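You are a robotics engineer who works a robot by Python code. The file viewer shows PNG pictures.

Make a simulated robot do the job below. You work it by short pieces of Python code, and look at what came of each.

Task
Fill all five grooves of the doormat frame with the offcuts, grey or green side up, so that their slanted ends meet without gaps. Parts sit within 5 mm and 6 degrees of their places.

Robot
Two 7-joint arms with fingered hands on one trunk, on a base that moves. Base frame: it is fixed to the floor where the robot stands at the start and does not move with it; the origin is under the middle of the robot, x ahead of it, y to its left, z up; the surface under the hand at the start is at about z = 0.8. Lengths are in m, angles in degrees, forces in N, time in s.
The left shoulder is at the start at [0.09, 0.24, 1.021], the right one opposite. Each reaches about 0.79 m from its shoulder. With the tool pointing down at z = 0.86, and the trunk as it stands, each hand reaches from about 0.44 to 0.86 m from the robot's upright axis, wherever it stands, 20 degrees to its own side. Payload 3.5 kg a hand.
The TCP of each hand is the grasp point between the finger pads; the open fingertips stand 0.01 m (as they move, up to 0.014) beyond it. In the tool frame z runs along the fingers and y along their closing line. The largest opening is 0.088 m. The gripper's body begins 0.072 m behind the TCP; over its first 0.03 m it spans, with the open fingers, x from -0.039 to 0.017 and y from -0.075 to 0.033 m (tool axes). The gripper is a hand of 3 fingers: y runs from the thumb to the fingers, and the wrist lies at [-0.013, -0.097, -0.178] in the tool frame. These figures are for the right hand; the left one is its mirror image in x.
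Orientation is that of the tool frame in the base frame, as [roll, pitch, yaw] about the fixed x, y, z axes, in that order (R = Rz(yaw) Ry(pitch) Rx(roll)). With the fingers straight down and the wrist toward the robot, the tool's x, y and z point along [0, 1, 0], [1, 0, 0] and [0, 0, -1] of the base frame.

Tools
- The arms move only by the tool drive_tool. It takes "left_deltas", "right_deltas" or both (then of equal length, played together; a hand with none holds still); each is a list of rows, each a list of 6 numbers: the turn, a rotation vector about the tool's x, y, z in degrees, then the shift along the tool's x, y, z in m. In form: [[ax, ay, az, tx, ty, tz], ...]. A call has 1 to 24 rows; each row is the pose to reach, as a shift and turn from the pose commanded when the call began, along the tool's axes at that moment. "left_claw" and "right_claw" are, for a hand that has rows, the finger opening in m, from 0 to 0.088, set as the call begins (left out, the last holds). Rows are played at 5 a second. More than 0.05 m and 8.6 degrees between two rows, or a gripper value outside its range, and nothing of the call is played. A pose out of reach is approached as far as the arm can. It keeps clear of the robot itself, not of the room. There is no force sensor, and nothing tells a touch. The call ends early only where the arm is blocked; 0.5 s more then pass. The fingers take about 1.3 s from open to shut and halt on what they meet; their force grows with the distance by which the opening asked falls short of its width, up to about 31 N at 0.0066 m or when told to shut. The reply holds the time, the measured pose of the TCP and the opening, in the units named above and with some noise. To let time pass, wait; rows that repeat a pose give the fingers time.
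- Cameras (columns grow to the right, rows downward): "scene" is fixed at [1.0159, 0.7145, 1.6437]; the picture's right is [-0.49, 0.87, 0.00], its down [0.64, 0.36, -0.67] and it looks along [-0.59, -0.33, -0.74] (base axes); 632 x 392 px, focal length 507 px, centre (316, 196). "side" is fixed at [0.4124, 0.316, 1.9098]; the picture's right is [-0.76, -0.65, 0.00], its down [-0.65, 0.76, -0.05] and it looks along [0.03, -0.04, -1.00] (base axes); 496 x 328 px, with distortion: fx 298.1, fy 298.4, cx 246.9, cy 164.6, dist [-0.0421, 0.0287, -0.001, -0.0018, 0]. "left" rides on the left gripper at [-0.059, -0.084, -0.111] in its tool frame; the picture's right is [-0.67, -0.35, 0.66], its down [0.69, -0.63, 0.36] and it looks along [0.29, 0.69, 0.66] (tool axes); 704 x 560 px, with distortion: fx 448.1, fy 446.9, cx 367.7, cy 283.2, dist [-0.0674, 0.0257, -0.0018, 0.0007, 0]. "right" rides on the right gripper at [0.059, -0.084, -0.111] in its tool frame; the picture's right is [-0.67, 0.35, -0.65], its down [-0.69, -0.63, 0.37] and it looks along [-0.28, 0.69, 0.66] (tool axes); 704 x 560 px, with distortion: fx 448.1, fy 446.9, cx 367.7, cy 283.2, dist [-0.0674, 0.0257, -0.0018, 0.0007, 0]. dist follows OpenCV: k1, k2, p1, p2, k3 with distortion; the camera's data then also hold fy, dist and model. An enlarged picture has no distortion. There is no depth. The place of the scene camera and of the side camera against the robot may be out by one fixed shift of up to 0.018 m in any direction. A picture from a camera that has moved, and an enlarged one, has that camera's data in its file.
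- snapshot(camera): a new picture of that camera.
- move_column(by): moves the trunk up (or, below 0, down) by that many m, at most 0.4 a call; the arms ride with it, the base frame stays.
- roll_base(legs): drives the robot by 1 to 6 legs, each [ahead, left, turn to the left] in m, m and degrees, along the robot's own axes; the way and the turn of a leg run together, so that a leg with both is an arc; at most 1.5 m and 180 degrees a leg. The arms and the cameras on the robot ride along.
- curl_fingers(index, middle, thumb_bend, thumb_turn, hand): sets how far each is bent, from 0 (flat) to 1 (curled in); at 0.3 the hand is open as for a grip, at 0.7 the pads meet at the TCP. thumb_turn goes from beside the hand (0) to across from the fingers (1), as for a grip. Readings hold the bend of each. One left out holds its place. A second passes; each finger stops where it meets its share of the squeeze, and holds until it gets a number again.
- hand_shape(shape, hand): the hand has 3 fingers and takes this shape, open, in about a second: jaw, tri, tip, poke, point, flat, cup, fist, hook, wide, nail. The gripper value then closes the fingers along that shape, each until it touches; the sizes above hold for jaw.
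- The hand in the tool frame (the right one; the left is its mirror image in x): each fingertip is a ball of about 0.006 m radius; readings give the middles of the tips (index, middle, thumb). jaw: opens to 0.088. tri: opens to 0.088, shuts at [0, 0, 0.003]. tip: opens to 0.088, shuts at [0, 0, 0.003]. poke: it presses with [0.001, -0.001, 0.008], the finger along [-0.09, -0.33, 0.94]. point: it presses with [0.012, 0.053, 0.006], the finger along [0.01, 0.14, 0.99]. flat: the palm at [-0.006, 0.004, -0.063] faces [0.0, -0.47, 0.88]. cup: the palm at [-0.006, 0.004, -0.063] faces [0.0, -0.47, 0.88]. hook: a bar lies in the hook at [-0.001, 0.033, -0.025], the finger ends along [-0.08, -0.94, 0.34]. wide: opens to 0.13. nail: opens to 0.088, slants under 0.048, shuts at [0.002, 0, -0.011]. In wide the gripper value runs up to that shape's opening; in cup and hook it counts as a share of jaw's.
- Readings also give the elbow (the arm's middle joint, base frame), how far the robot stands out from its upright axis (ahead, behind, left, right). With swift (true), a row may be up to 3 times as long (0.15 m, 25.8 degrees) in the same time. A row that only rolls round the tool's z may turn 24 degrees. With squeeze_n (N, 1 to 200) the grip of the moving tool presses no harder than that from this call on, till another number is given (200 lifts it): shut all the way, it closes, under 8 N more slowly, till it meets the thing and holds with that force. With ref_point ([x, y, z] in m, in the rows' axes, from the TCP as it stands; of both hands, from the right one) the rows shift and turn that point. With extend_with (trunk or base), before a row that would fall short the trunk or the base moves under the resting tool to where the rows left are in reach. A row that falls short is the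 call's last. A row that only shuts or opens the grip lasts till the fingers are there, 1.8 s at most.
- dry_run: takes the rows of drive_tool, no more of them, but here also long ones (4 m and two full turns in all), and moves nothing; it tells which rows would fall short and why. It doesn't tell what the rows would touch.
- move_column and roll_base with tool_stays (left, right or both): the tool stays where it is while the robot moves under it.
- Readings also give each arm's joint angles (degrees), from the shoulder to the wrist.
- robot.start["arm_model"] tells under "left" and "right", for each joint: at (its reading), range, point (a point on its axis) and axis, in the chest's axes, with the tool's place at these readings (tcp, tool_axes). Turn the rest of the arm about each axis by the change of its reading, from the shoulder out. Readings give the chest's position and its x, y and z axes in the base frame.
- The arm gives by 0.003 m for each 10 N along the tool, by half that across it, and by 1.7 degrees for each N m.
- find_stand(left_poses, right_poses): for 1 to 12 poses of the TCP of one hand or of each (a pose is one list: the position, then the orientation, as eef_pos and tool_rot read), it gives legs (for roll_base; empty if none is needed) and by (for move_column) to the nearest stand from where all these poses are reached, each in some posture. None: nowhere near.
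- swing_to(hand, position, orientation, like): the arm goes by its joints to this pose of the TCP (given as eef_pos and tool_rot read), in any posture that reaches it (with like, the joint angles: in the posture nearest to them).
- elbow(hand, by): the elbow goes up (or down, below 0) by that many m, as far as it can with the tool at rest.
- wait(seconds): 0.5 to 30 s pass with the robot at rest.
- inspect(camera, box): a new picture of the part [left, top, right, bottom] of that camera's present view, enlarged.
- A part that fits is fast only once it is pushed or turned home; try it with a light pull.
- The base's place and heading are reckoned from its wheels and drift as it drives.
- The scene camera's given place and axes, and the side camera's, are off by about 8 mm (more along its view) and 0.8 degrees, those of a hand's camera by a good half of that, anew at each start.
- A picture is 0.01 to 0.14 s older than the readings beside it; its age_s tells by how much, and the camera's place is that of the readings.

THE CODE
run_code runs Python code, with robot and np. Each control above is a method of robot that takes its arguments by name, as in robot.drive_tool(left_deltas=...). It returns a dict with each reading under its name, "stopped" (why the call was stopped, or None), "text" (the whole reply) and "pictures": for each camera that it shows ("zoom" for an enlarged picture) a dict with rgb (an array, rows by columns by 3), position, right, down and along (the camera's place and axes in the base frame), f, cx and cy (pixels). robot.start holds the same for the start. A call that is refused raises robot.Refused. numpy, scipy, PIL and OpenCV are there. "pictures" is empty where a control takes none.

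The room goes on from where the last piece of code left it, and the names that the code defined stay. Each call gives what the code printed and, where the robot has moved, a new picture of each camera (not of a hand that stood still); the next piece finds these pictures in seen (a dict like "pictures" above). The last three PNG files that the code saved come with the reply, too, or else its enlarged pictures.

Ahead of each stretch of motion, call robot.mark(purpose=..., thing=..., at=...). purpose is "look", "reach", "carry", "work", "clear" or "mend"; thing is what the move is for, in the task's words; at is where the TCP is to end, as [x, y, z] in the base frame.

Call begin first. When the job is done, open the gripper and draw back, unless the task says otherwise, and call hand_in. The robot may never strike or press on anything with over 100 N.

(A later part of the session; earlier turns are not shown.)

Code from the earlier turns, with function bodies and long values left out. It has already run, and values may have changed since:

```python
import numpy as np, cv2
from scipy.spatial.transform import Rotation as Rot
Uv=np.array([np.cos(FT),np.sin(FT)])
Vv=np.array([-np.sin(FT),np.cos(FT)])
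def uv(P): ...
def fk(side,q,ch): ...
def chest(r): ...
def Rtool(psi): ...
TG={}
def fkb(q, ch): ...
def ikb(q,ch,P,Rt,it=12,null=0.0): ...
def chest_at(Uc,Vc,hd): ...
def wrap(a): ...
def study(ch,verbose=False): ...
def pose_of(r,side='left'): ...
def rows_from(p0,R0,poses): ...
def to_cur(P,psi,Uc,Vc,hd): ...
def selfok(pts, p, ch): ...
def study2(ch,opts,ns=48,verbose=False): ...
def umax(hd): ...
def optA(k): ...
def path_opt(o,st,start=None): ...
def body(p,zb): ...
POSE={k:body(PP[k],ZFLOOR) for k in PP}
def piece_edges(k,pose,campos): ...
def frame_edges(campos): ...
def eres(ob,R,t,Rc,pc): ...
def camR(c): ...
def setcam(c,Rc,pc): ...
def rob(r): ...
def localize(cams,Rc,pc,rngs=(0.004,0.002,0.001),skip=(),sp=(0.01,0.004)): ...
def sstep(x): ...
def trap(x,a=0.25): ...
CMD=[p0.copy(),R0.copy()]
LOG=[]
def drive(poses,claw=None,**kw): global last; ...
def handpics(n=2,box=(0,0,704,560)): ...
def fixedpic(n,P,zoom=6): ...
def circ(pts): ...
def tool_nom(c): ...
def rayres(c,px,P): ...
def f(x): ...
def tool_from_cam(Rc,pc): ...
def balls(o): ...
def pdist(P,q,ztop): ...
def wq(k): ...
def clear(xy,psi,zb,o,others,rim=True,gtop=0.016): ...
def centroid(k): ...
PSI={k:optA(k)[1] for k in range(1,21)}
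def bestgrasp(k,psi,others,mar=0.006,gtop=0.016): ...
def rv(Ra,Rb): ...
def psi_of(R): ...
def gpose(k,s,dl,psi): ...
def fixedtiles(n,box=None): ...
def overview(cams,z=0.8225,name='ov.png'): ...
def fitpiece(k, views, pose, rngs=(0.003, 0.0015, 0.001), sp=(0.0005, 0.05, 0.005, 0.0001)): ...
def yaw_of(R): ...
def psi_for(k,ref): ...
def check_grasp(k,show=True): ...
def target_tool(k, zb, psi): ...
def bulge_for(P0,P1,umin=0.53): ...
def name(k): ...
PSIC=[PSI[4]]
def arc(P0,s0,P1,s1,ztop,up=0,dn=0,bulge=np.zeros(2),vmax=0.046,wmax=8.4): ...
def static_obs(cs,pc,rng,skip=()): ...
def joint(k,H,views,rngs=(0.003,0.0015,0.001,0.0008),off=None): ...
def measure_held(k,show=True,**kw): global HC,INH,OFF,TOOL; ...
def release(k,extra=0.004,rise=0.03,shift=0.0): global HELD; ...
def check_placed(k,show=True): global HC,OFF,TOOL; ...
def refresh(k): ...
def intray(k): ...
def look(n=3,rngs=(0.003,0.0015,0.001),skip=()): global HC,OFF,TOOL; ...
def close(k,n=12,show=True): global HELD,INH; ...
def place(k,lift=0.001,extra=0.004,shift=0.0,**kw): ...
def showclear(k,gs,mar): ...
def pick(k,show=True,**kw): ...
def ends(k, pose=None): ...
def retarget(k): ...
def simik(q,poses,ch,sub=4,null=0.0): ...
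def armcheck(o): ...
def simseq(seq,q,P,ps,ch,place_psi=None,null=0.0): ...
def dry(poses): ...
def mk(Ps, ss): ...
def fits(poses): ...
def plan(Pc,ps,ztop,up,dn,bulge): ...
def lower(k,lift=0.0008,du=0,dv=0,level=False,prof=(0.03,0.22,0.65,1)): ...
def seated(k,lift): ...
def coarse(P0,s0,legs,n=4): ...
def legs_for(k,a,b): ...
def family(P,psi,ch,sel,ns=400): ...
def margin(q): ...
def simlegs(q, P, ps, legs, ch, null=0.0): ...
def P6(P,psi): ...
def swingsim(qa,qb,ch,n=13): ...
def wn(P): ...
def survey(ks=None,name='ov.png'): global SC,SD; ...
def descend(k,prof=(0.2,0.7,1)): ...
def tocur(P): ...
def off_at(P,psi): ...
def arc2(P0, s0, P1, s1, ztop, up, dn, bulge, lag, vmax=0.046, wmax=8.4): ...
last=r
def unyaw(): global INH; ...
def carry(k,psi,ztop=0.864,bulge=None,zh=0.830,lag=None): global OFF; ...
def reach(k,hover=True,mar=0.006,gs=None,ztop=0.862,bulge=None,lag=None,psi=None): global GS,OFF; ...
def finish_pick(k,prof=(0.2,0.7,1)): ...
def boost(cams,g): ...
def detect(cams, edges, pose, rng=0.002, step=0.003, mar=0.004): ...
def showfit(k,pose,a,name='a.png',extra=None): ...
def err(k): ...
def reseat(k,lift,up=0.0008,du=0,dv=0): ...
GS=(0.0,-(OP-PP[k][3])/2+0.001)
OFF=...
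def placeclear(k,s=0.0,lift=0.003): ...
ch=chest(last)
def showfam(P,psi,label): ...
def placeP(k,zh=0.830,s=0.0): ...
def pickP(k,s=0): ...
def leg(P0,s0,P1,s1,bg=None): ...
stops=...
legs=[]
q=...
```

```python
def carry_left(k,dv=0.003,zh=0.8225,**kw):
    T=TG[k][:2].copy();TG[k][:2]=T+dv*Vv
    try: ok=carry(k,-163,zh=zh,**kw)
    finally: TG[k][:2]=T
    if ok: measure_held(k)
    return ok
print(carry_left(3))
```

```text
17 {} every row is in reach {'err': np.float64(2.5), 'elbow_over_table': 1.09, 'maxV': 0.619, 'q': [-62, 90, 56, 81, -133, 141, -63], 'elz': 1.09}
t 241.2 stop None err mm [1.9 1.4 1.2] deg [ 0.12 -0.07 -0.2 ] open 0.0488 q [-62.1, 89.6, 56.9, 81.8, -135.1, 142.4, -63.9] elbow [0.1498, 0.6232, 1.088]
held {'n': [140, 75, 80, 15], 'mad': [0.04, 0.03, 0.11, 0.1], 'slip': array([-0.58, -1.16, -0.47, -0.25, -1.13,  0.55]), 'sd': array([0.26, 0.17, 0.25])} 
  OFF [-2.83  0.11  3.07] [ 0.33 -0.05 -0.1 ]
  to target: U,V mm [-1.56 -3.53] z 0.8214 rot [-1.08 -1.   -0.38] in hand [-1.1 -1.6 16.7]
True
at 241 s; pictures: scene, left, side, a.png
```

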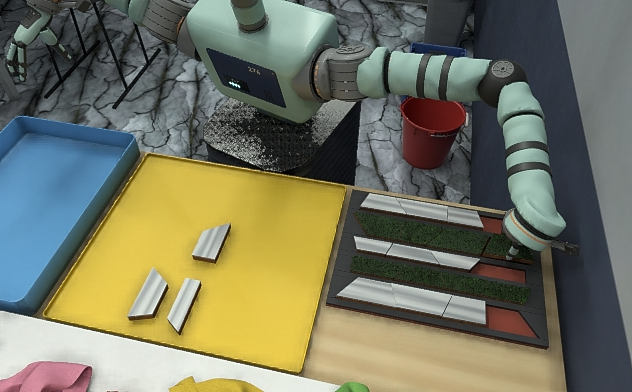

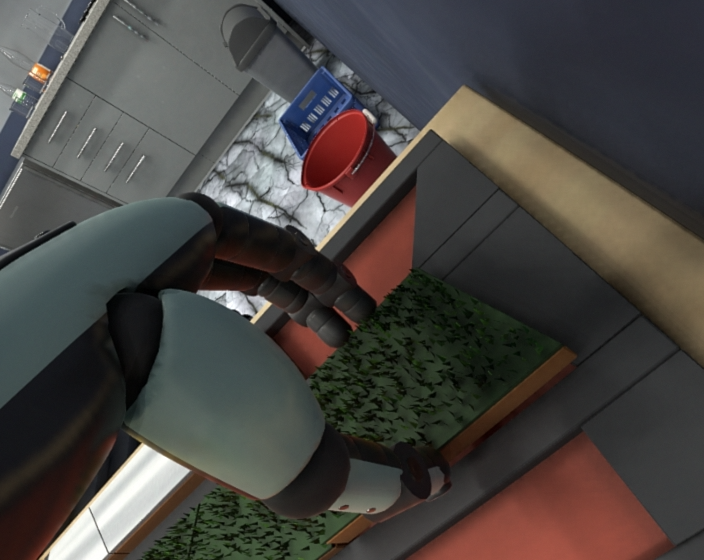

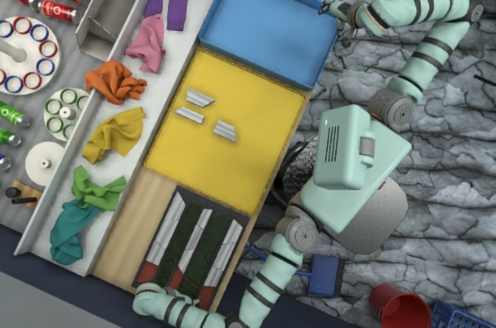

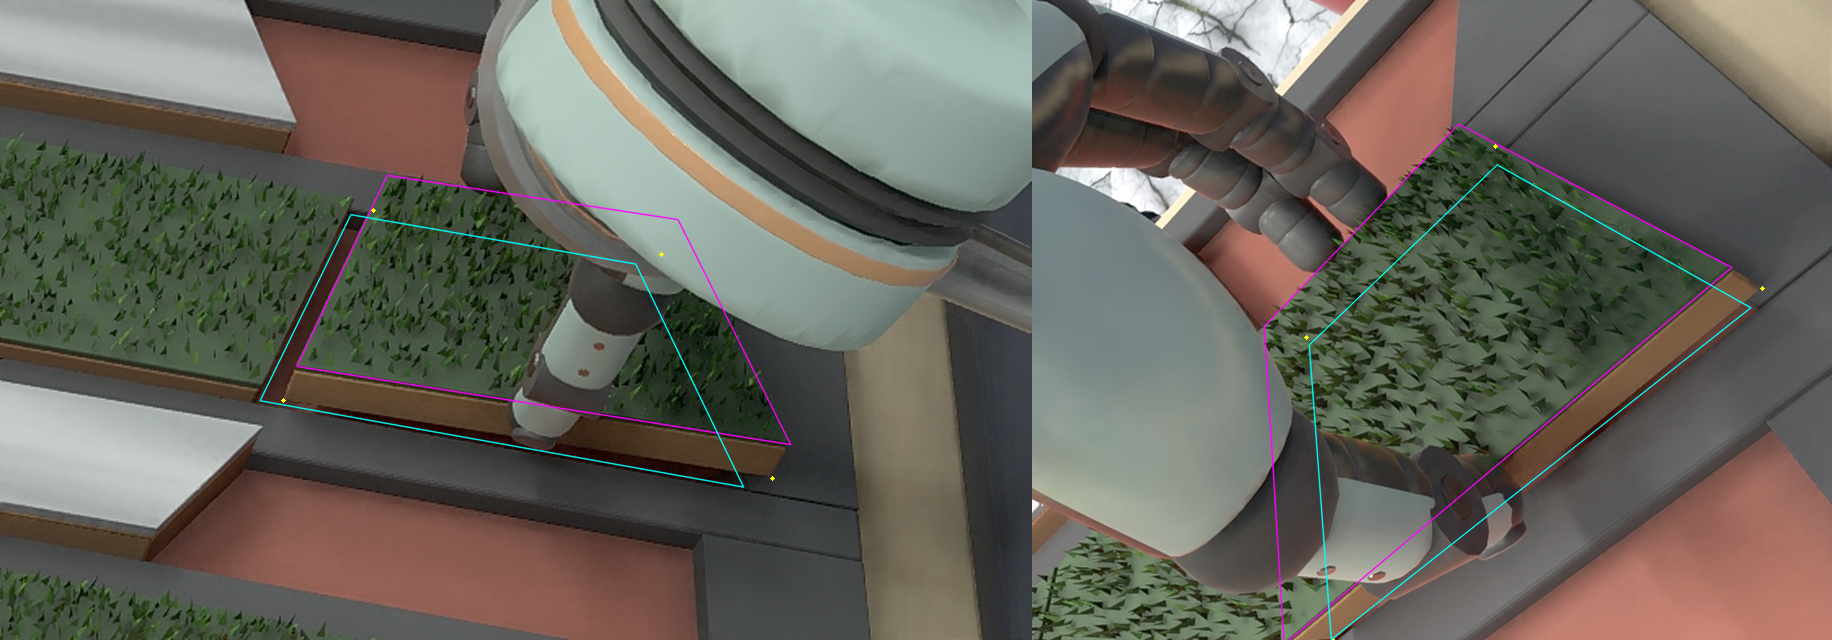

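```python
def slide(k,z=0.8185,du=0,dv=0,level=0.0):
    R,t=POSE[k];Rt=Rot.from_euler('z',TG[k][2]).as_matrix();d=rv(Rt,R)*np.array([level,level,1])
    dR=Rot.from_rotvec(np.radians(d)).as_matrix()
    tgt=np.r_[TG[k][:2]+du*Uv+dv*Vv,z];Pc=tgt-dR@(t-TOOL[0])-OFF;P0=CMD[0].copy()
    robot.mark(purpose='carry',thing=name(k),at=list(map(float,Pc)))
    drive([(P0+(Pc-P0)*b,dR@CMD[1]) for b in (0.4,0.8,1)]);PSIC[0]+=d[2]
    measure_held(k)
slide(3,0.8185,du=0.0002,dv=-0.0003,level=0.6)
```

```text
t 242.0 stop None err mm [1.6 1.5 0.8] deg [-0.16  0.15 -0.22] open 0.0488 q [-61.7, 89.2, 56.5, 82.6, -134.5, 142.0, -63.9] elbow [0.148, 0.6241, 1.0882]
held {'n': [141, 68, 56, 4], 'mad': [0.04, 0.05, 0.07, 0.1], 'slip': array([-0.63, -0.01, -0.1 , -0.04,  0.2 ,  0.07]), 'sd': array([0.29, 0.18, 0.3 ])} 
  OFF [-2.42  0.1   3.19] [ 0.06  0.14 -0.25]
  to target: U,V mm [-0.32  0.45] z 0.8185 rot [ 0.01 -1.21  0.06] in hand [-1.1 -1.4 16.8]
at 242 s; pictures: scene, left, side, a.png
```

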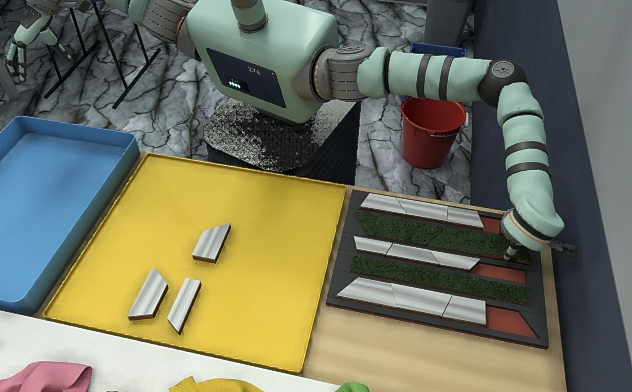

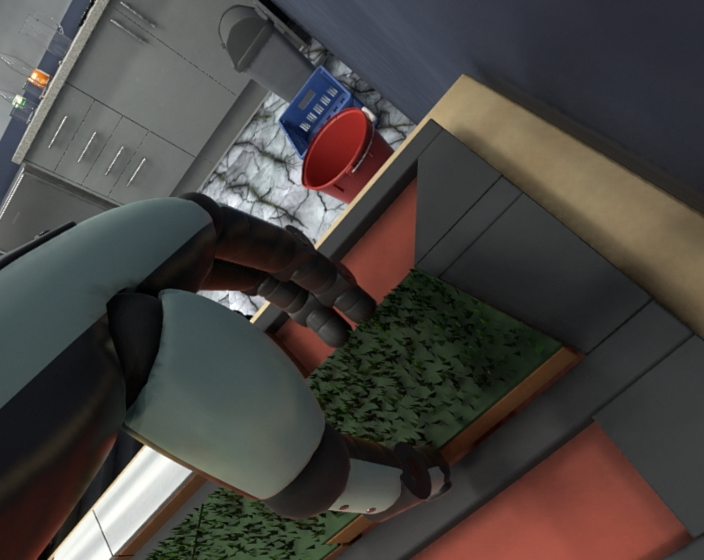

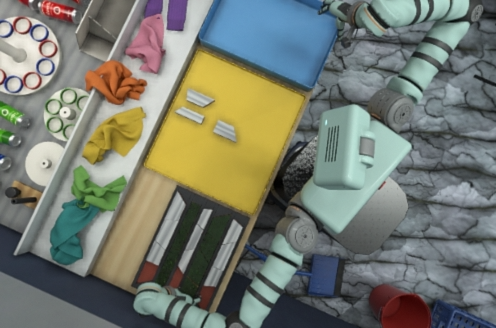

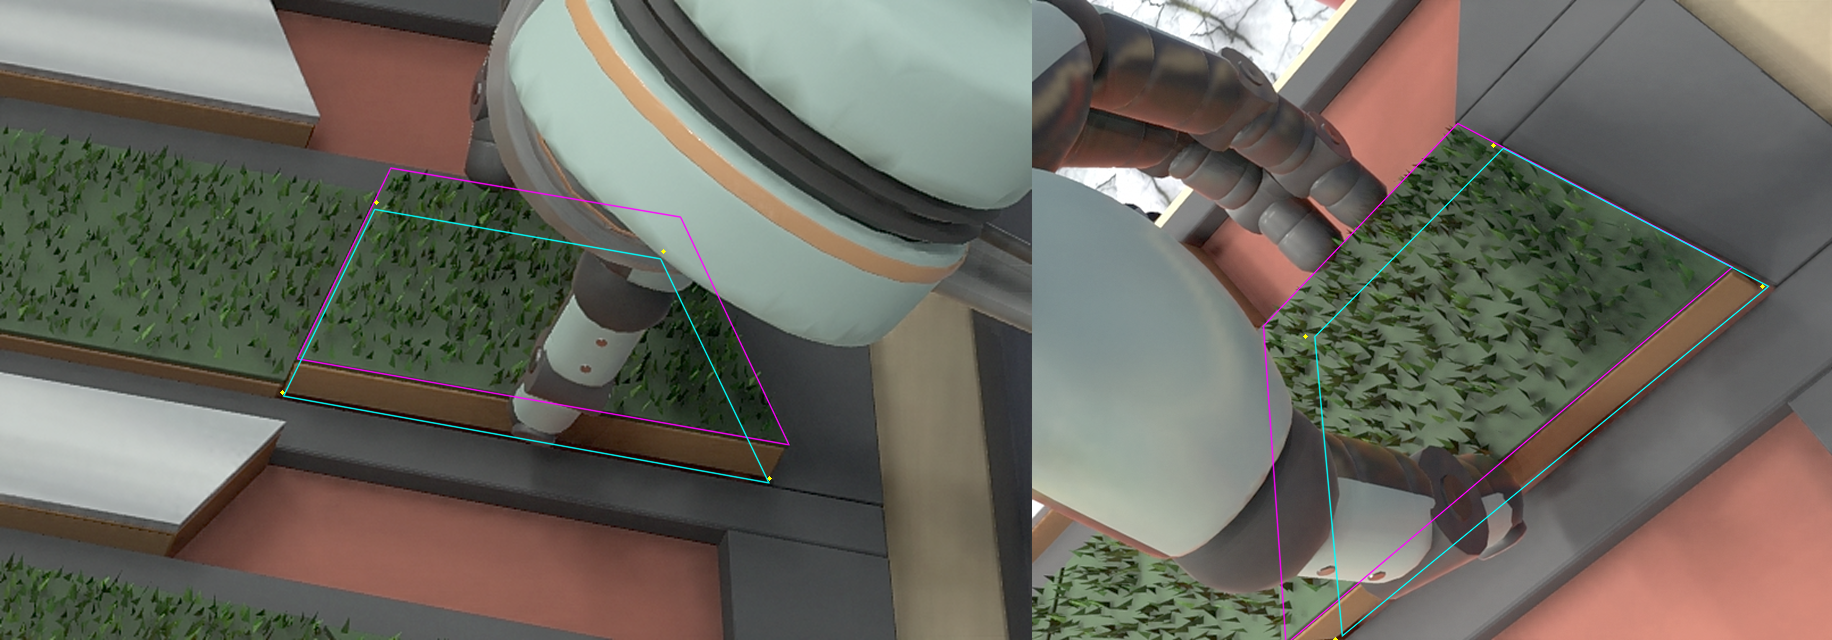

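```python
print(place(3,lift=0.0012,extra=0.004,du=0.0002,dv=-0.0004,prof=(0.25,0.75,1)))
refresh(17);refresh(13);refresh(18)
for k in (17,13,18):
    Pc=pickP(k)+np.array([0,0,0.02])
    for bg in (None,):
        poses,kw=plan(Pc,PSI[k],0.862,0,0.5,bg);print(k,len(poses),dry(poses))
```

```text
t 242.9 stop None err mm [2.5 2.5 0.2] deg [-0.16  0.15 -0.28] open 0.0488 q [-60.0, 89.1, 54.3, 82.6, -133.7, 140.7, -62.7] elbow [0.1462, 0.6291, 1.0834]
held {'n': [151, 61, 56, 0], 'mad': [0.06, 0.02, 0.01, 9], 'slip': array([ 0.41, -0.07, -0.07, -0.06, -0.  ,  0.28]), 'sd': array([0.3 , 0.19, 0.34])} 
  OFF [-2.23 -0.18  3.54] [ 0.17 -0.08 -0.27]
  to target: U,V mm [-0.37  0.65] z 0.8118 rot [-0.28 -0.61 -0.06] in hand [-1.2 -1.4 17.1]
t 244.8 stop None err mm [1.5 0.6 0.7] deg [-0.13  0.05 -0.28] open 0.0588 q [-67.7, 89.1, 63.9, 82.7, -136.5, 146.2, -67.7] elbow [0.1448, 0.6249, 1.0995]
placed 3 [84, 1] [0.01, 0.43] off U,V mm [-0.33 -0.68] z-floor -0.89 rot [-0.28  0.44  0.02] sd [1.01 0.44 0.8  1.   0.27 1.11]
True
tray 17 [121, 121] [0.06, 0.09] [0.   0.01 0.01] ok
tray 13 [114, 121] [0.02, 0.09] [0.01 0.   0.04] ok
tray 18 [126, 125] [0.04, 0.1] [ 0.    0.02 -0.02] ok
17 19 (True, "every row is in reach {'err': np.float64(0.0), 'elbow_over_table': 0.904, 'maxV': 0.613, 'q': [67, 42, -18, 81, -136, 108, 108], 'elz': 0.904}")
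13 17 (True, "every row is in reach {'err': np.float64(1.6), 'elbow_over_table': 0.811, 'maxV': 0.612, 'q': [50, 29, -4, 118, -164, 135, 110], 'elz': 0.811}")
18 20 (True, "every row is in reach {'err': np.float64(0.0), 'elbow_over_table': 0.905, 'maxV': 0.613, 'q': [73, 33, -19, 75, -143, 107, 110], 'elz': 0.905}")
at 245 s; pictures: scene, left, side, a.png, p.png
```

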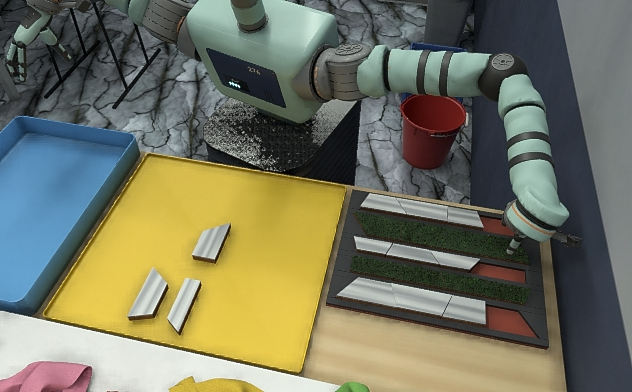

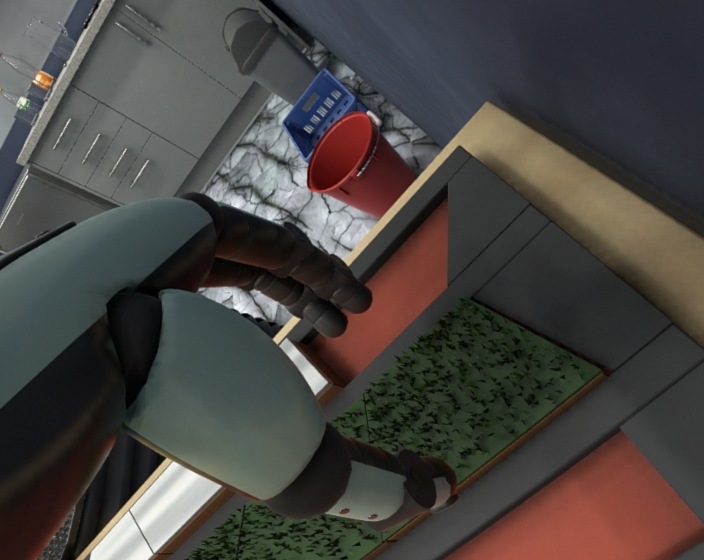

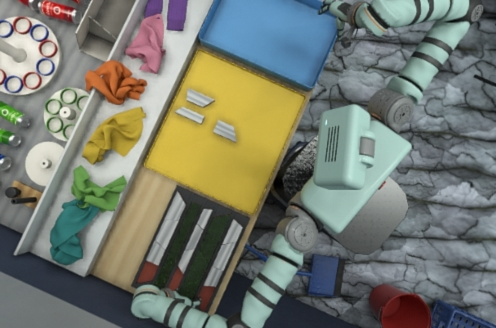

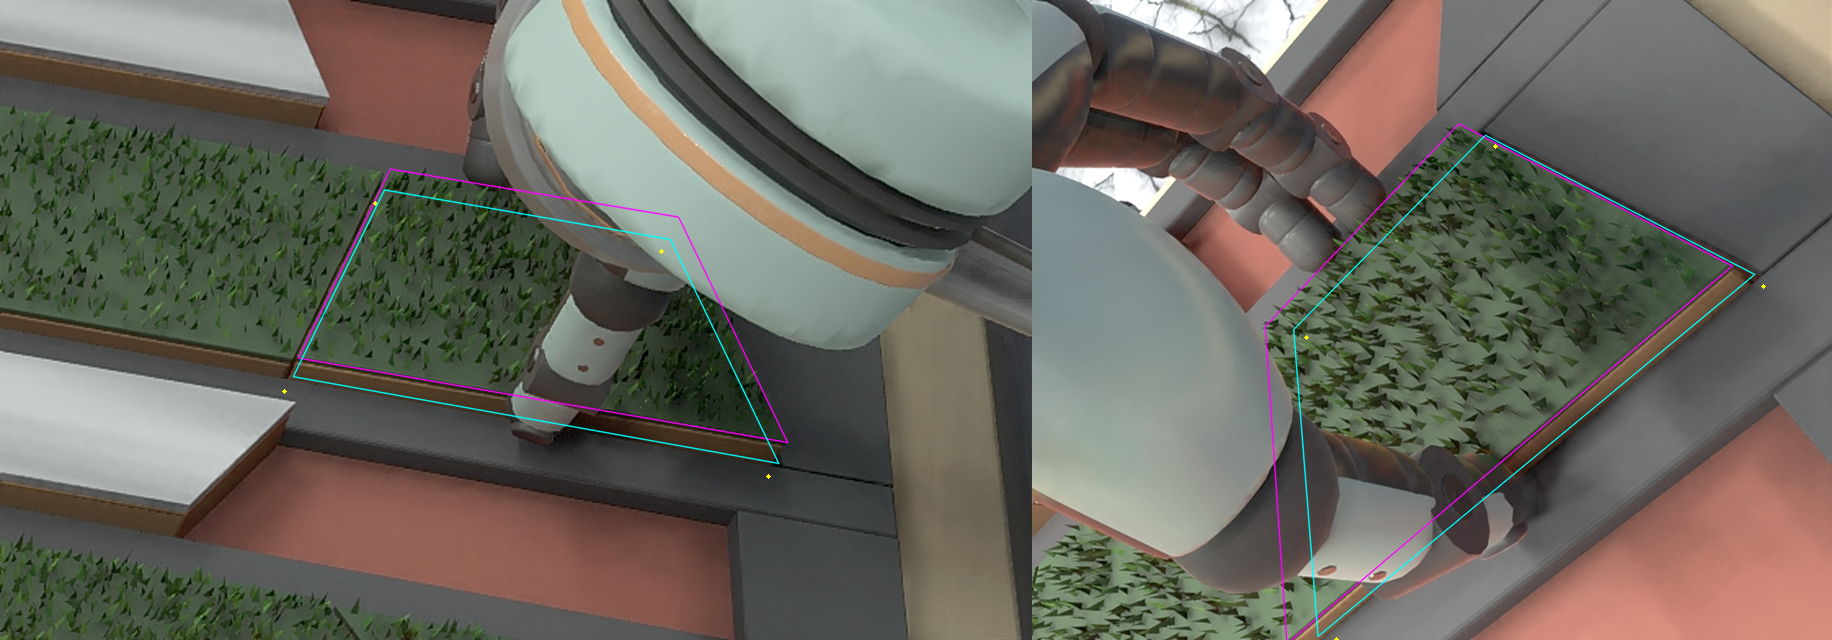

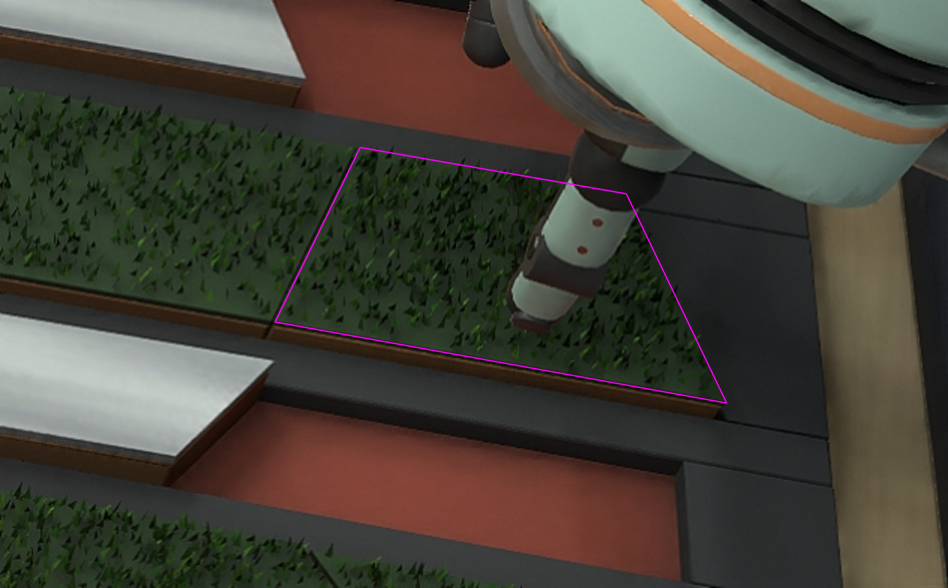

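```python
k=17;Pc=pickP(k)+np.array([0,0,0.02]);ch=chest(last)
for zt in (0.862,0.89):
 for bu in (0,0.04,0.08):
  for lag in (0,0.3,-0.3):
    bg=bu*Uv[:2]
    poses=mk(*arc2(CMD[0],PSIC[0],Pc,PSI[k],zt,0,0.5,bg,lag))
    o=simik(last['left_joint angles'],poses,ch);o2=simik(last['left_joint angles'],poses,ch,null=0.02)
    print(zt,bu,lag,len(poses),armcheck(o),armcheck(o2)['elbow_over_table'],robot.dry_run(left_deltas=rows_from(*CMD,poses[:24]))['text'].split('\n')[0][:40])
poses,kw=plan(Pc,PSI[k],0.862,0,0.5,None)
for x in simik(last['left_joint angles'],poses,ch): print(np.round(x[0]),round(x[1]*1e3,1),np.round(np.r_[uv(x[2][3]),x[2][3][2]],3))
```

```text
0.862 0 0 19 {'err': np.float64(0.0), 'elbow_over_table': 0.895, 'maxV': 0.613, 'q': [67, 40, -15, 81, -141, 112, 105], 'elz': 0.895} 1.078 every row is in reach
0.862 0 0.3 22 {'err': np.float64(135.0), 'elbow_over_table': 1.093, 'maxV': 0.611, 'q': [-66, 147, 75, 71, -49, 57, 104], 'elz': 1.108} 1.093 every row is in reach
0.862 0 -0.3 22 {'err': np.float64(0.8), 'elbow_over_table': 0.837, 'maxV': 0.653, 'q': [65, 29, 0, 81, -164, 128, 91], 'elz': 0.867} 0.947 every row is in reach
0.862 0.04 0 20 {'err': np.float64(86.0), 'elbow_over_table': 1.087, 'maxV': 0.614, 'q': [-66, 147, 75, 71, -49, 57, 104], 'elz': 1.108} 1.09 every row is in reach
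0.862 0.04 0.3 24 {'err': np.float64(138.9), 'elbow_over_table': 1.097, 'maxV': 0.612, 'q': [-66, 147, 75, 71, -49, 57, 104], 'elz': 1.108} 1.095 every row is in reach
0.862 0.04 -0.3 24 {'err': np.float64(0.5), 'elbow_over_table': 0.853, 'maxV': 0.653, 'q': [65, 29, 0, 81, -164, 128, 91], 'elz': 0.867} 0.958 every row is in reach
0.862 0.08 0 22 {'err': np.float64(86.0), 'elbow_over_table': 1.094, 'maxV': 0.614, 'q': [-66, 147, 75, 71, -49, 57, 104], 'elz': 1.108} 1.093 every row is in reach
0.862 0.08 0.3 26 {'err': np.float64(144.4), 'elbow_over_table': 1.098, 'maxV': 0.613, 'q': [-66, 147, 75, 71, -49, 57, 104], 'elz': 1.108} 1.096 left hand would fall short: row 12, 13, 
0.862 0.08 -0.3 26 {'err': np.float64(0.3), 'elbow_over_table': 0.867, 'maxV': 0.653, 'q': [65, 29, 0, 81, -164, 128, 91], 'elz': 0.867} 1.072 every row is in reach
0.89 0 0 19 {'err': np.float64(4.8), 'elbow_over_table': 0.868, 'maxV': 0.612, 'q': [65, 29, -1, 81, -163, 127, 92], 'elz': 0.868} 1.086 left hand would fall short: row 2 (row 2
0.89 0 0.3 22 {'err': np.float64(129.0), 'elbow_over_table': 1.098, 'maxV': 0.61, 'q': [-66, 147, 75, 71, -49, 57, 105], 'elz': 1.108} 1.099 left hand would fall short: row 2, 3, 13
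0.89 0 -0.3 22 {'err': np.float64(9.8), 'elbow_over_table': 0.855, 'maxV': 0.653, 'q': [65, 29, 0, 81, -164, 128, 91], 'elz': 0.867} 0.954 left hand would fall short: row 2, 3, 4 
0.89 0.04 0 20 {'err': np.float64(86.1), 'elbow_over_table': 1.09, 'maxV': 0.613, 'q': [-66, 147, 75, 71, -49, 57, 105], 'elz': 1.108} 1.098 left hand would fall short: row 2, 16, 1
0.89 0.04 0.3 24 {'err': np.float64(133.1), 'elbow_over_table': 1.099, 'maxV': 0.611, 'q': [-66, 147, 75, 71, -49, 57, 105], 'elz': 1.108} 1.099 left hand would fall short: row 2, 3, 13
0.89 0.04 -0.3 24 {'err': np.float64(10.0), 'elbow_over_table': 0.867, 'maxV': 0.652, 'q': [65, 29, 0, 81, -164, 128, 91], 'elz': 0.867} 0.969 left hand would fall short: row 2, 3, 4,
0.89 0.08 0 22 {'err': np.float64(86.1), 'elbow_over_table': 1.099, 'maxV': 0.613, 'q': [-66, 147, 75, 71, -49, 57, 105], 'elz': 1.108} 1.099 left hand would fall short: row 17, 18, 
0.89 0.08 0.3 26 {'err': np.float64(138.8), 'elbow_over_table': 1.099, 'maxV': 0.612, 'q': [-66, 147, 75, 71, -49, 57, 105], 'elz': 1.108} 1.099 left hand would fall short: row 13, 14, 
0.89 0.08 -0.3 26 {'err': np.float64(10.2), 'elbow_over_table': 0.867, 'maxV': 0.653, 'q': [65, 29, 0, 81, -164, 128, 91], 'elz': 0.867} 1.081 left hand would fall short: row 2, 3, 4,
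[ -66.   90.   63.   83. -138.  148.  -67.] 0.0 [0.323 0.552 1.097]
[ -65.   90.   63.   84. -137.  151.  -64.] 0.0 [0.328 0.551 1.097]
[ -61.   92.   61.   86. -135.  153.  -57.] 0.0 [0.337 0.55  1.092]
[ -52.   94.   56.   88. -131.  154.  -46.] 0.0 [0.35  0.549 1.084]
[ -40.   95.   48.   90. -125.  152.  -31.] 0.0 [0.366 0.546 1.073]
[ -25.   96.   36.   92. -116.  147.  -15.] 0.0 [0.384 0.542 1.063]
[  -9.   97.   23.   93. -106.  139.    2.] 0.0 [0.403 0.536 1.055]
[   9.   96.    8.   95. -100.  133.   18.] 0.0 [0.423 0.529 1.043]
[  24.   90.   -1.   96. -102.  131.   32.] 0.0 [0.445 0.519 1.014]
[  34.   83.   -5.   96. -105.  129.   45.] 0.0 [0.468 0.503 0.985]
[  42.   76.   -7.   96. -108.  127.   57.] 0.0 [0.491 0.481 0.962]
[  48.   70.   -9.   95. -112.  124.   68.] 0.0 [0.513 0.456 0.944]
[  53.   64.  -11.   93. -117.  122.   78.] 0.0 [0.532 0.428 0.93 ]
[  58.   58.  -13.   91. -122.  118.   88.] 0.0 [0.549 0.397 0.921]
[  63.   52.  -15.   88. -127.  115.   96.] 0.0 [0.564 0.366 0.916]
[  66.   48.  -17.   85. -131.  113.  102.] 0.0 [0.574 0.338 0.914]
[  68.   45.  -18.   83. -134.  110.  106.] 0.0 [0.578 0.32  0.912]
[  68.   43.  -18.   81. -136.  108.  108.] 0.0 [0.578 0.311 0.907]
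[  67.   42.  -18.   81. -136.  108.  108.] 0.0 [0.577 0.31  0.904]
at 245 s; pictures: scene, side
```

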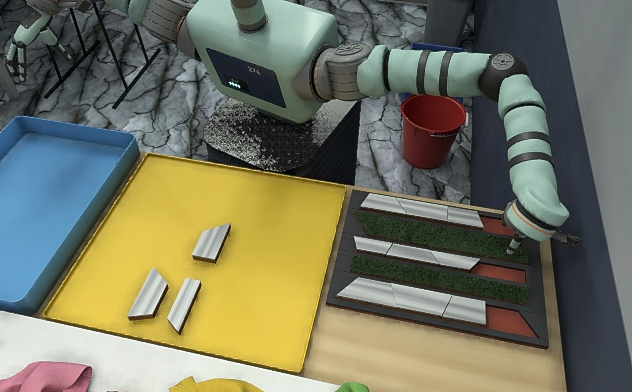

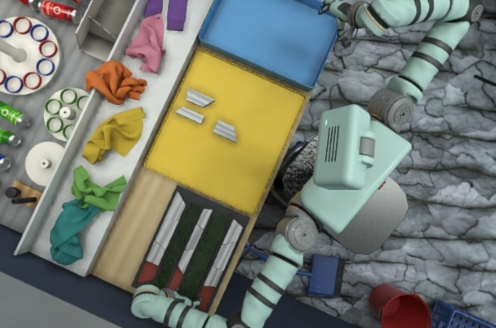

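```python
ok=reach(17,hover=True,mar=0.006,bulge=0.035*Uv[:2])
if ok:
    look();pose,info=check_grasp(17)
    if sum(info['n'])>60 and np.abs(info['d'][3:5]).max()<2: POSE[17]=pose
    showclear(17,GS,0.006)
```

```text
grasp s 0.5 dl 0.0 clear 3.5 30.0
20 {} every row is in reach {'err': np.float64(85.9), 'elbow_over_table': 1.087, 'maxV': 0.613, 'q': [-66, 147, 75, 71, -49, 57, 105], 'elz': 1.108}
t 249.6 stop None err mm [-0.3 -0.6  2.1] deg [0.29 0.09 0.09] open 0.0356 q [66.8, 40.4, -15.0, 82.9, -140.2, 111.7, 106.6] elbow [0.4623, 0.4624, 0.8983]
loc {'n': 139, 'mad': 0.049, 'd': array([ 0.12,  0.16, -0.08,  0.62, -0.84,  1.45]), 'sd': array([0.34, 0.22, 0.3 ])} OFF [-6.75  1.35  4.29] [ 0.17  0.31 -0.01]
piece 17 {'n': [78, 65, 88], 'mad': [0.04, 0.1, 0.05], 'd': array([-0.01, -0.  , -0.  , -0.11, -0.05, -0.  ]), 'sd': array([0.03, 0.03, 0.06, 0.06, 0.05, 0.08])}
  piece in tool mm [ 0.5 -1.1 36.9] yaw off 0.01
clear [ 3.5 30. ] [ 3.5 30. ]
at 250 s; pictures: scene, left, side, a.png
```

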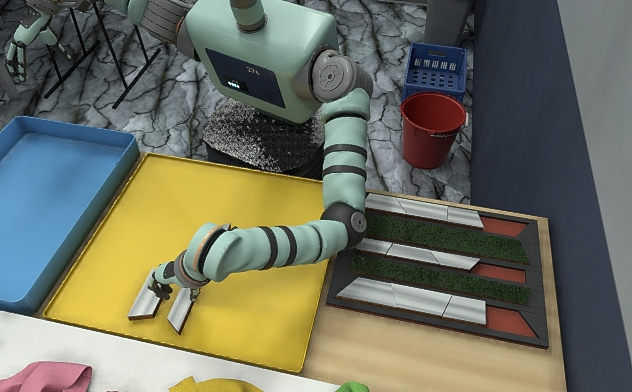

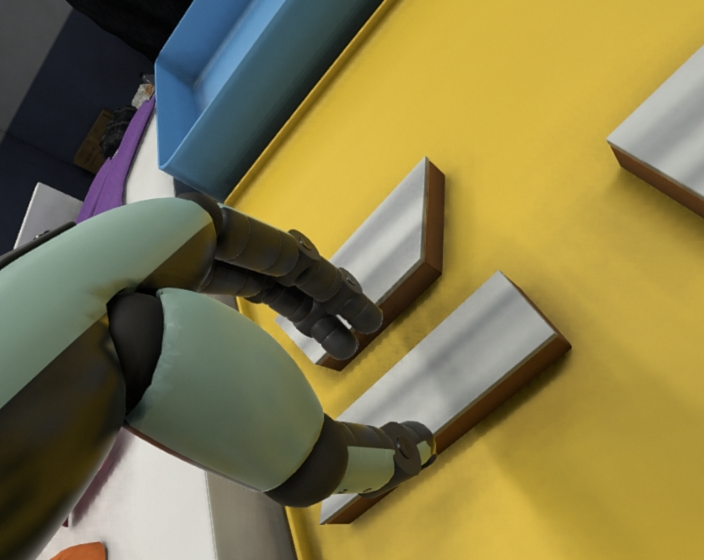

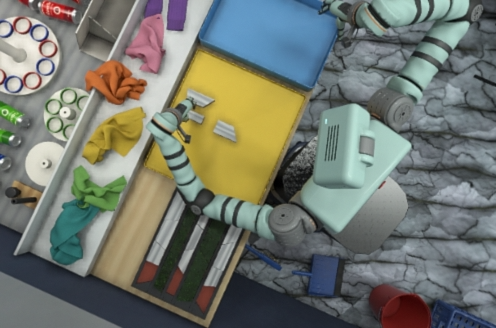

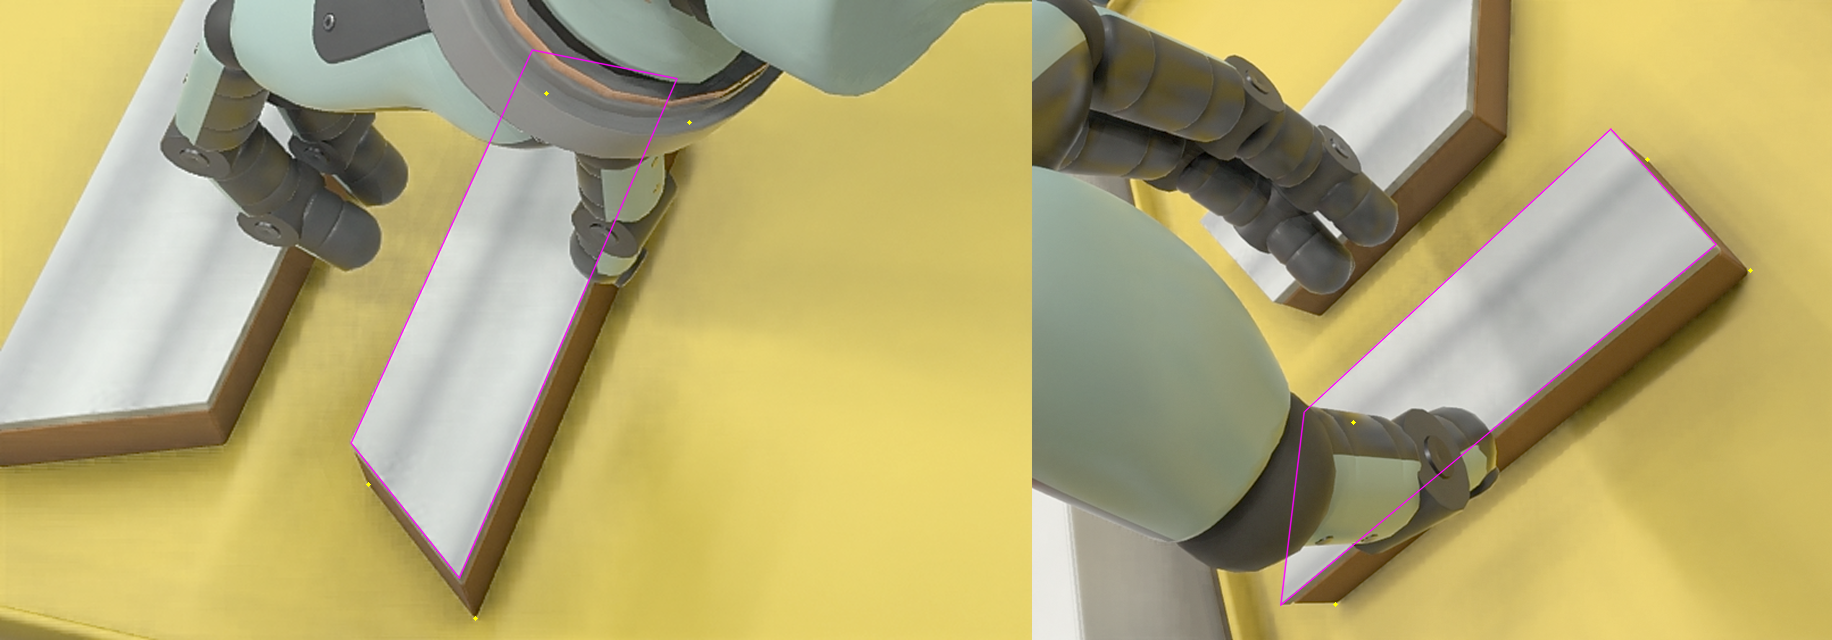

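```python
survey()
ch=chest(last)
qf,pf=family(CMD[0],PSIC[0],ch,lambda q:(q[:,2]<0)&(q[:,5]>0),800)
for order in ((18,13),(13,18)):
  for z in (0.898,0.95,1.0,1.05):
    i=np.argmin(abs(pf[:,3,2]-z));q=qf[i];print(order,z,np.round(q))
    stops=[(pickP(17),-73),(placeP(17),-163)]+[x for k in order for x in((pickP(k),-73),(placeP(k),-163))]
    for a,b in zip(stops[:-1],stops[1:]):
        L=leg(*a,*b);o=simik(q,L,ch);q=o[-1][0];print('    ',len(L),armcheck(o))
```

```text
0 15 [107, 107] [0.04, 0.16] off U,V [ 0.05 -0.62] yaw 0.7 | free fit z 0.3 tilt [-0.14  0.06]
0 12 [139, 127] [0.04, 0.12] off U,V [-0.51 -0.37] yaw -0.33 | free fit z 0.1 tilt [0.09 0.05]
0 7 [133, 117] [0.05, 0.09] off U,V [0.29 0.78] yaw -0.19 | free fit z 0.2 tilt [0.05 0.22]
1 5 [71, 13] [0.15, 0.42] off U,V [0.56 0.42] yaw -0.24 | free fit z -0.1 tilt [0.16 1.24]
1 9 [77, 3] [0.08, 0.52] off U,V [-0.45 -0.71] yaw -0.08 | free fit z -0.0 tilt [-0.57  0.73]
1 19 [86, 1] [0.06, 0.4] off U,V [-0.26 -0.7 ] yaw 0.15 | free fit z -0.1 tilt [-0.35  0.93]
1 1 [102] [0.15] off U,V [-0.15 -1.07] yaw -0.07 | free fit z 0.3 tilt [-0.27  0.9 ]
2 11 [105, 105] [0.07, 0.12] off U,V [0.06 0.31] yaw 0.54 | free fit z 0.0 tilt [0.28 0.32]
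2 16 [112, 112] [0.06, 0.18] off U,V [ 0.12 -0.24] yaw -0.08 | free fit z 0.3 tilt [-0.12  0.43]
2 10 [58, 46] [0.13, 0.18] off U,V [-0.58 -0.76] yaw 0.74 | free fit z 0.4 tilt [-0.2   0.76]
3 3 [85, 8] [0.04, 0.42] off U,V [ 0.65 -0.49] yaw -0.09 | free fit z -0.7 tilt [-0.63  0.35]
3 6 [41, 9] [0.05, 0.18] off U,V [0.55 0.09] yaw 0.19 | free fit z -0.4 tilt [-0.    0.49]
3 20 [46, 15] [0.1, 0.3] off U,V [ 0.63 -0.28] yaw 0.46 | free fit z -0.4 tilt [-0.21  0.51]
3 2 [73, 16] [0.08, 0.09] off U,V [-0.32 -0.08] yaw 0.06 | free fit z 0.0 tilt [-0.22  0.43]
4 4 [101, 101] [0.08, 0.2] off U,V [0.17 0.16] yaw -0.18 | free fit z 0.2 tilt [-0.15  0.23]
4 8 [134, 134] [0.04, 0.12] off U,V [-0.8   0.34] yaw -0.07 | free fit z 0.0 tilt [-0.04  0.17]
4 14 [101, 86] [0.06, 0.18] off U,V [-0.77  0.23] yaw -0.11 | free fit z 0.4 tilt [-0.19  0.24]
(18, 13) 0.898 [  67.   41.  -16.   82. -138.  109.  107.]
     20 {'err': np.float64(0.0), 'elbow_over_table': 0.897, 'maxV': 0.606, 'q': [8, 122, -42, 74, -88, 114, -57], 'elz': 1.15}
     21 {'err': np.float64(0.0), 'elbow_over_table': 0.889, 'maxV': 0.606, 'q': [70, 31, -18, 75, -145, 107, 108], 'elz': 0.889}
     23 {'err': np.float64(7.3), 'elbow_over_table': 0.898, 'maxV': 0.611, 'q': [-63, 76, 63, 96, -149, 153, -69], 'elz': 1.077}
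     20 {'err': np.float64(1.8), 'elbow_over_table': 0.799, 'maxV': 0.611, 'q': [47, 28, -4, 118, -164, 133, 110], 'elz': 0.799}
     19 {'err': np.float64(4.5), 'elbow_over_table': 0.809, 'maxV': 0.617, 'q': [76, 89, -82, 30, -146, 156, -95], 'elz': 1.044}
(18, 13) 0.95 [  73.   54.  -37.   83. -113.   90.  117.]
     20 {'err': np.float64(0.0), 'elbow_over_table': 0.951, 'maxV': 0.606, 'q': [32, 119, -58, 75, -99, 120, -57], 'elz': 1.138}
     21 {'err': np.float64(0.0), 'elbow_over_table': 0.94, 'maxV': 0.606, 'q': [77, 44, -40, 76, -118, 87, 120], 'elz': 0.94}
     23 {'err': np.float64(0.0), 'elbow_over_table': 0.949, 'maxV': 0.611, 'q': [23, 137, -77, 98, -70, 87, -52], 'elz': 1.215}
     20 {'err': np.float64(21.8), 'elbow_over_table': 1.166, 'maxV': 0.611, 'q': [-43, 147, 47, 112, -36, 23, 123], 'elz': 1.166}
     19 {'err': np.float64(150.8), 'elbow_over_table': 1.092, 'maxV': 0.578, 'q': [-66, 140, 2, 13, -62, 144, -100], 'elz': 1.092}
(18, 13) 1.0 [ 83.  62. -56.  83. -95.  75. 120.]
     20 {'err': np.float64(0.0), 'elbow_over_table': 1.0, 'maxV': 0.606, 'q': [53, 118, -75, 76, -106, 125, -58], 'elz': 1.129}
     21 {'err': np.float64(0.0), 'elbow_over_table': 0.986, 'maxV': 0.606, 'q': [86, 51, -58, 76, -99, 73, 124], 'elz': 0.986}
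     23 {'err': np.float64(0.0), 'elbow_over_table': 0.996, 'maxV': 0.611, 'q': [44, 136, -87, 99, -85, 97, -50], 'elz': 1.2}
     20 {'err': np.float64(0.0), 'elbow_over_table': 1.011, 'maxV': 0.611, 'q': [77, 74, -59, 120, -103, 60, 153], 'elz': 1.011}
     19 {'err': np.float64(0.0), 'elbow_over_table': 1.02, 'maxV': 0.617, 'q': [79, 89, -89, 30, -140, 152, -93], 'elz': 1.048}
(18, 13) 1.05 [ 96.  66. -78.  84. -77.  63. 119.]
     20 {'err': np.float64(0.0), 'elbow_over_table': 1.05, 'maxV': 0.606, 'q': [76, 117, -94, 76, -113, 129, -59], 'elz': 1.121}
     21 {'err': np.float64(0.0), 'elbow_over_table': 1.037, 'maxV': 0.606, 'q': [98, 55, -80, 77, -79, 60, 124], 'elz': 1.037}
     23 {'err': np.float64(0.0), 'elbow_over_table': 1.047, 'maxV': 0.611, 'q': [67, 137, -98, 99, -100, 109, -50], 'elz': 1.175}
     20 {'err': np.float64(0.0), 'elbow_over_table': 1.077, 'maxV': 0.611, 'q': [99, 78, -87, 121, -91, 44, 155], 'elz': 1.077}
     19 {'err': np.float64(0.0), 'elbow_over_table': 1.056, 'maxV': 0.617, 'q': [87, 89, -107, 30, -124, 145, -88], 'elz': 1.056}
(13, 18) 0.898 [  67.   41.  -16.   82. -138.  109.  107.]
     20 {'err': np.float64(0.0), 'elbow_over_table': 0.897, 'maxV': 0.606, 'q': [8, 122, -42, 74, -88, 114, -57], 'elz': 1.15}
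     19 {'err': np.float64(0.0), 'elbow_over_table': 0.946, 'maxV': 0.606, 'q': [62, 65, -39, 119, -115, 77, 147], 'elz': 0.946}
     19 {'err': np.float64(0.0), 'elbow_over_table': 0.955, 'maxV': 0.617, 'q': [76, 89, -82, 30, -146, 156, -95], 'elz': 1.045}
     21 {'err': np.float64(2.6), 'elbow_over_table': 0.872, 'maxV': 0.617, 'q': [69, 25, -8, 75, -159, 116, 101], 'elz': 0.872}
     23 {'err': np.float64(7.3), 'elbow_over_table': 0.878, 'maxV': 0.611, 'q': [-63, 76, 63, 96, -149, 153, -69], 'elz': 1.077}
(13, 18) 0.95 [  73.   54.  -37.   83. -113.   90.  117.]
     20 {'err': np.float64(0.0), 'elbow_over_table': 0.951, 'maxV': 0.606, 'q': [32, 119, -58, 75, -99, 120, -57], 'elz': 1.138}
     19 {'err': np.float64(0.0), 'elbow_over_table': 0.993, 'maxV': 0.606, 'q': [72, 71, -53, 120, -106, 65, 151], 'elz': 0.993}
     19 {'err': np.float64(0.0), 'elbow_over_table': 1.001, 'maxV': 0.617, 'q': [78, 89, -86, 30, -142, 154, -94], 'elz': 1.046}
     21 {'err': np.float64(0.9), 'elbow_over_table': 0.872, 'maxV': 0.617, 'q': [69, 25, -8, 75, -159, 116, 101], 'elz': 0.872}
     23 {'err': np.float64(7.3), 'elbow_over_table': 0.878, 'maxV': 0.611, 'q': [-63, 76, 63, 96, -149, 153, -69], 'elz': 1.077}
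(13, 18) 1.0 [ 83.  62. -56.  83. -95.  75. 120.]
     20 {'err': np.float64(0.0), 'elbow_over_table': 1.0, 'maxV': 0.606, 'q': [53, 118, -75, 76, -106, 125, -58], 'elz': 1.129}
     19 {'err': np.float64(0.0), 'elbow_over_table': 1.038, 'maxV': 0.606, 'q': [85, 76, -69, 120, -98, 53, 154], 'elz': 1.038}
     19 {'err': np.float64(0.0), 'elbow_over_table': 1.046, 'maxV': 0.617, 'q': [82, 89, -95, 30, -134, 150, -91], 'elz': 1.051}
     21 {'err': np.float64(0.0), 'elbow_over_table': 0.927, 'maxV': 0.617, 'q': [75, 41, -34, 76, -124, 92, 118], 'elz': 0.927}
     23 {'err': np.float64(7.3), 'elbow_over_table': 0.936, 'maxV': 0.611, 'q': [-63, 76, 63, 96, -149, 153, -69], 'elz': 1.077}
(13, 18) 1.05 [ 96.  66. -78.  84. -77.  63. 119.]
     20 {'err': np.float64(0.0), 'elbow_over_table': 1.05, 'maxV': 0.606, 'q': [76, 117, -94, 76, -113, 129, -59], 'elz': 1.121}
     19 {'err': np.float64(0.0), 'elbow_over_table': 1.089, 'maxV': 0.606, 'q': [104, 78, -93, 121, -88, 41, 155], 'elz': 1.089}
     19 {'err': np.float64(0.0), 'elbow_over_table': 1.058, 'maxV': 0.617, 'q': [89, 89, -112, 30, -120, 144, -87], 'elz': 1.058}
     21 {'err': np.float64(0.0), 'elbow_over_table': 1.019, 'maxV': 0.617, 'q': [93, 54, -72, 77, -87, 64, 125], 'elz': 1.019}
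     23 {'err': np.float64(0.0), 'elbow_over_table': 1.028, 'maxV': 0.611, 'q': [59, 136, -94, 99, -95, 104, -50], 'elz': 1.185}
at 250 s; pictures: ov.png
```

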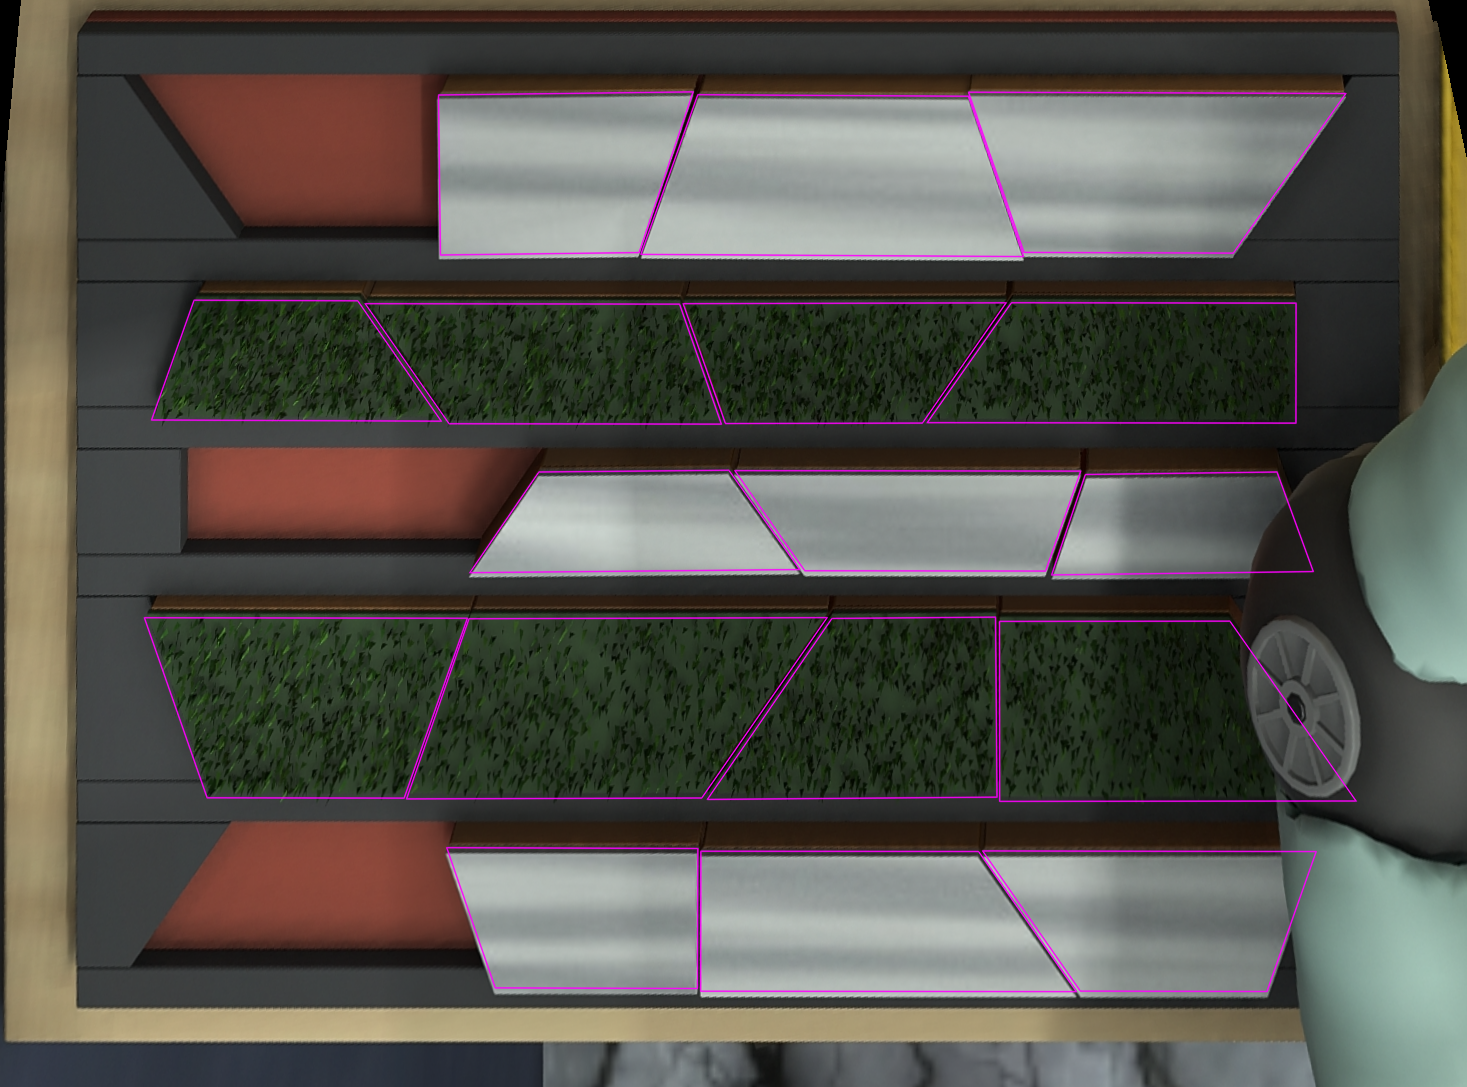

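```python
robot.mark(purpose='reach',thing=name(17),at=list(map(float,CMD[0])))
last=robot.elbow(hand='left',by=0.14)
p,R=pose_of(last);print(last['stopped'],last['time_s'],np.round((p-CMD[0])*1e3,1),np.round(rv(R,CMD[1]),2),last['left_joint angles'],last['left_elbow'])
look();pose,info=check_grasp(17)
```

```text
None 251.0 [-0.5 -0.9  1.7] [ 0.32 -0.01  0.09] [90.6, 64.6, -68.3, 84.1, -85.1, 68.0, 121.2] [0.4577, 0.5186, 1.0354]
loc {'n': 139, 'mad': 0.047, 'd': array([ 0.13,  0.1 , -0.03, -0.06, -0.58, -0.19]), 'sd': array([0.3 , 0.2 , 0.29])} OFF [-7.03  0.96  3.84] [0.19 0.21 0.05]
piece 17 {'n': [78, 63, 87], 'mad': [0.04, 0.1, 0.05], 'd': array([-0.01, -0.  , -0.  , -0.02, -0.02, -0.01]), 'sd': array([0.03, 0.03, 0.06, 0.06, 0.05, 0.08])}
  piece in tool mm [ 0.8 -1.4 36.4] yaw off -0.06
at 251 s; pictures: scene, side, a.png
```

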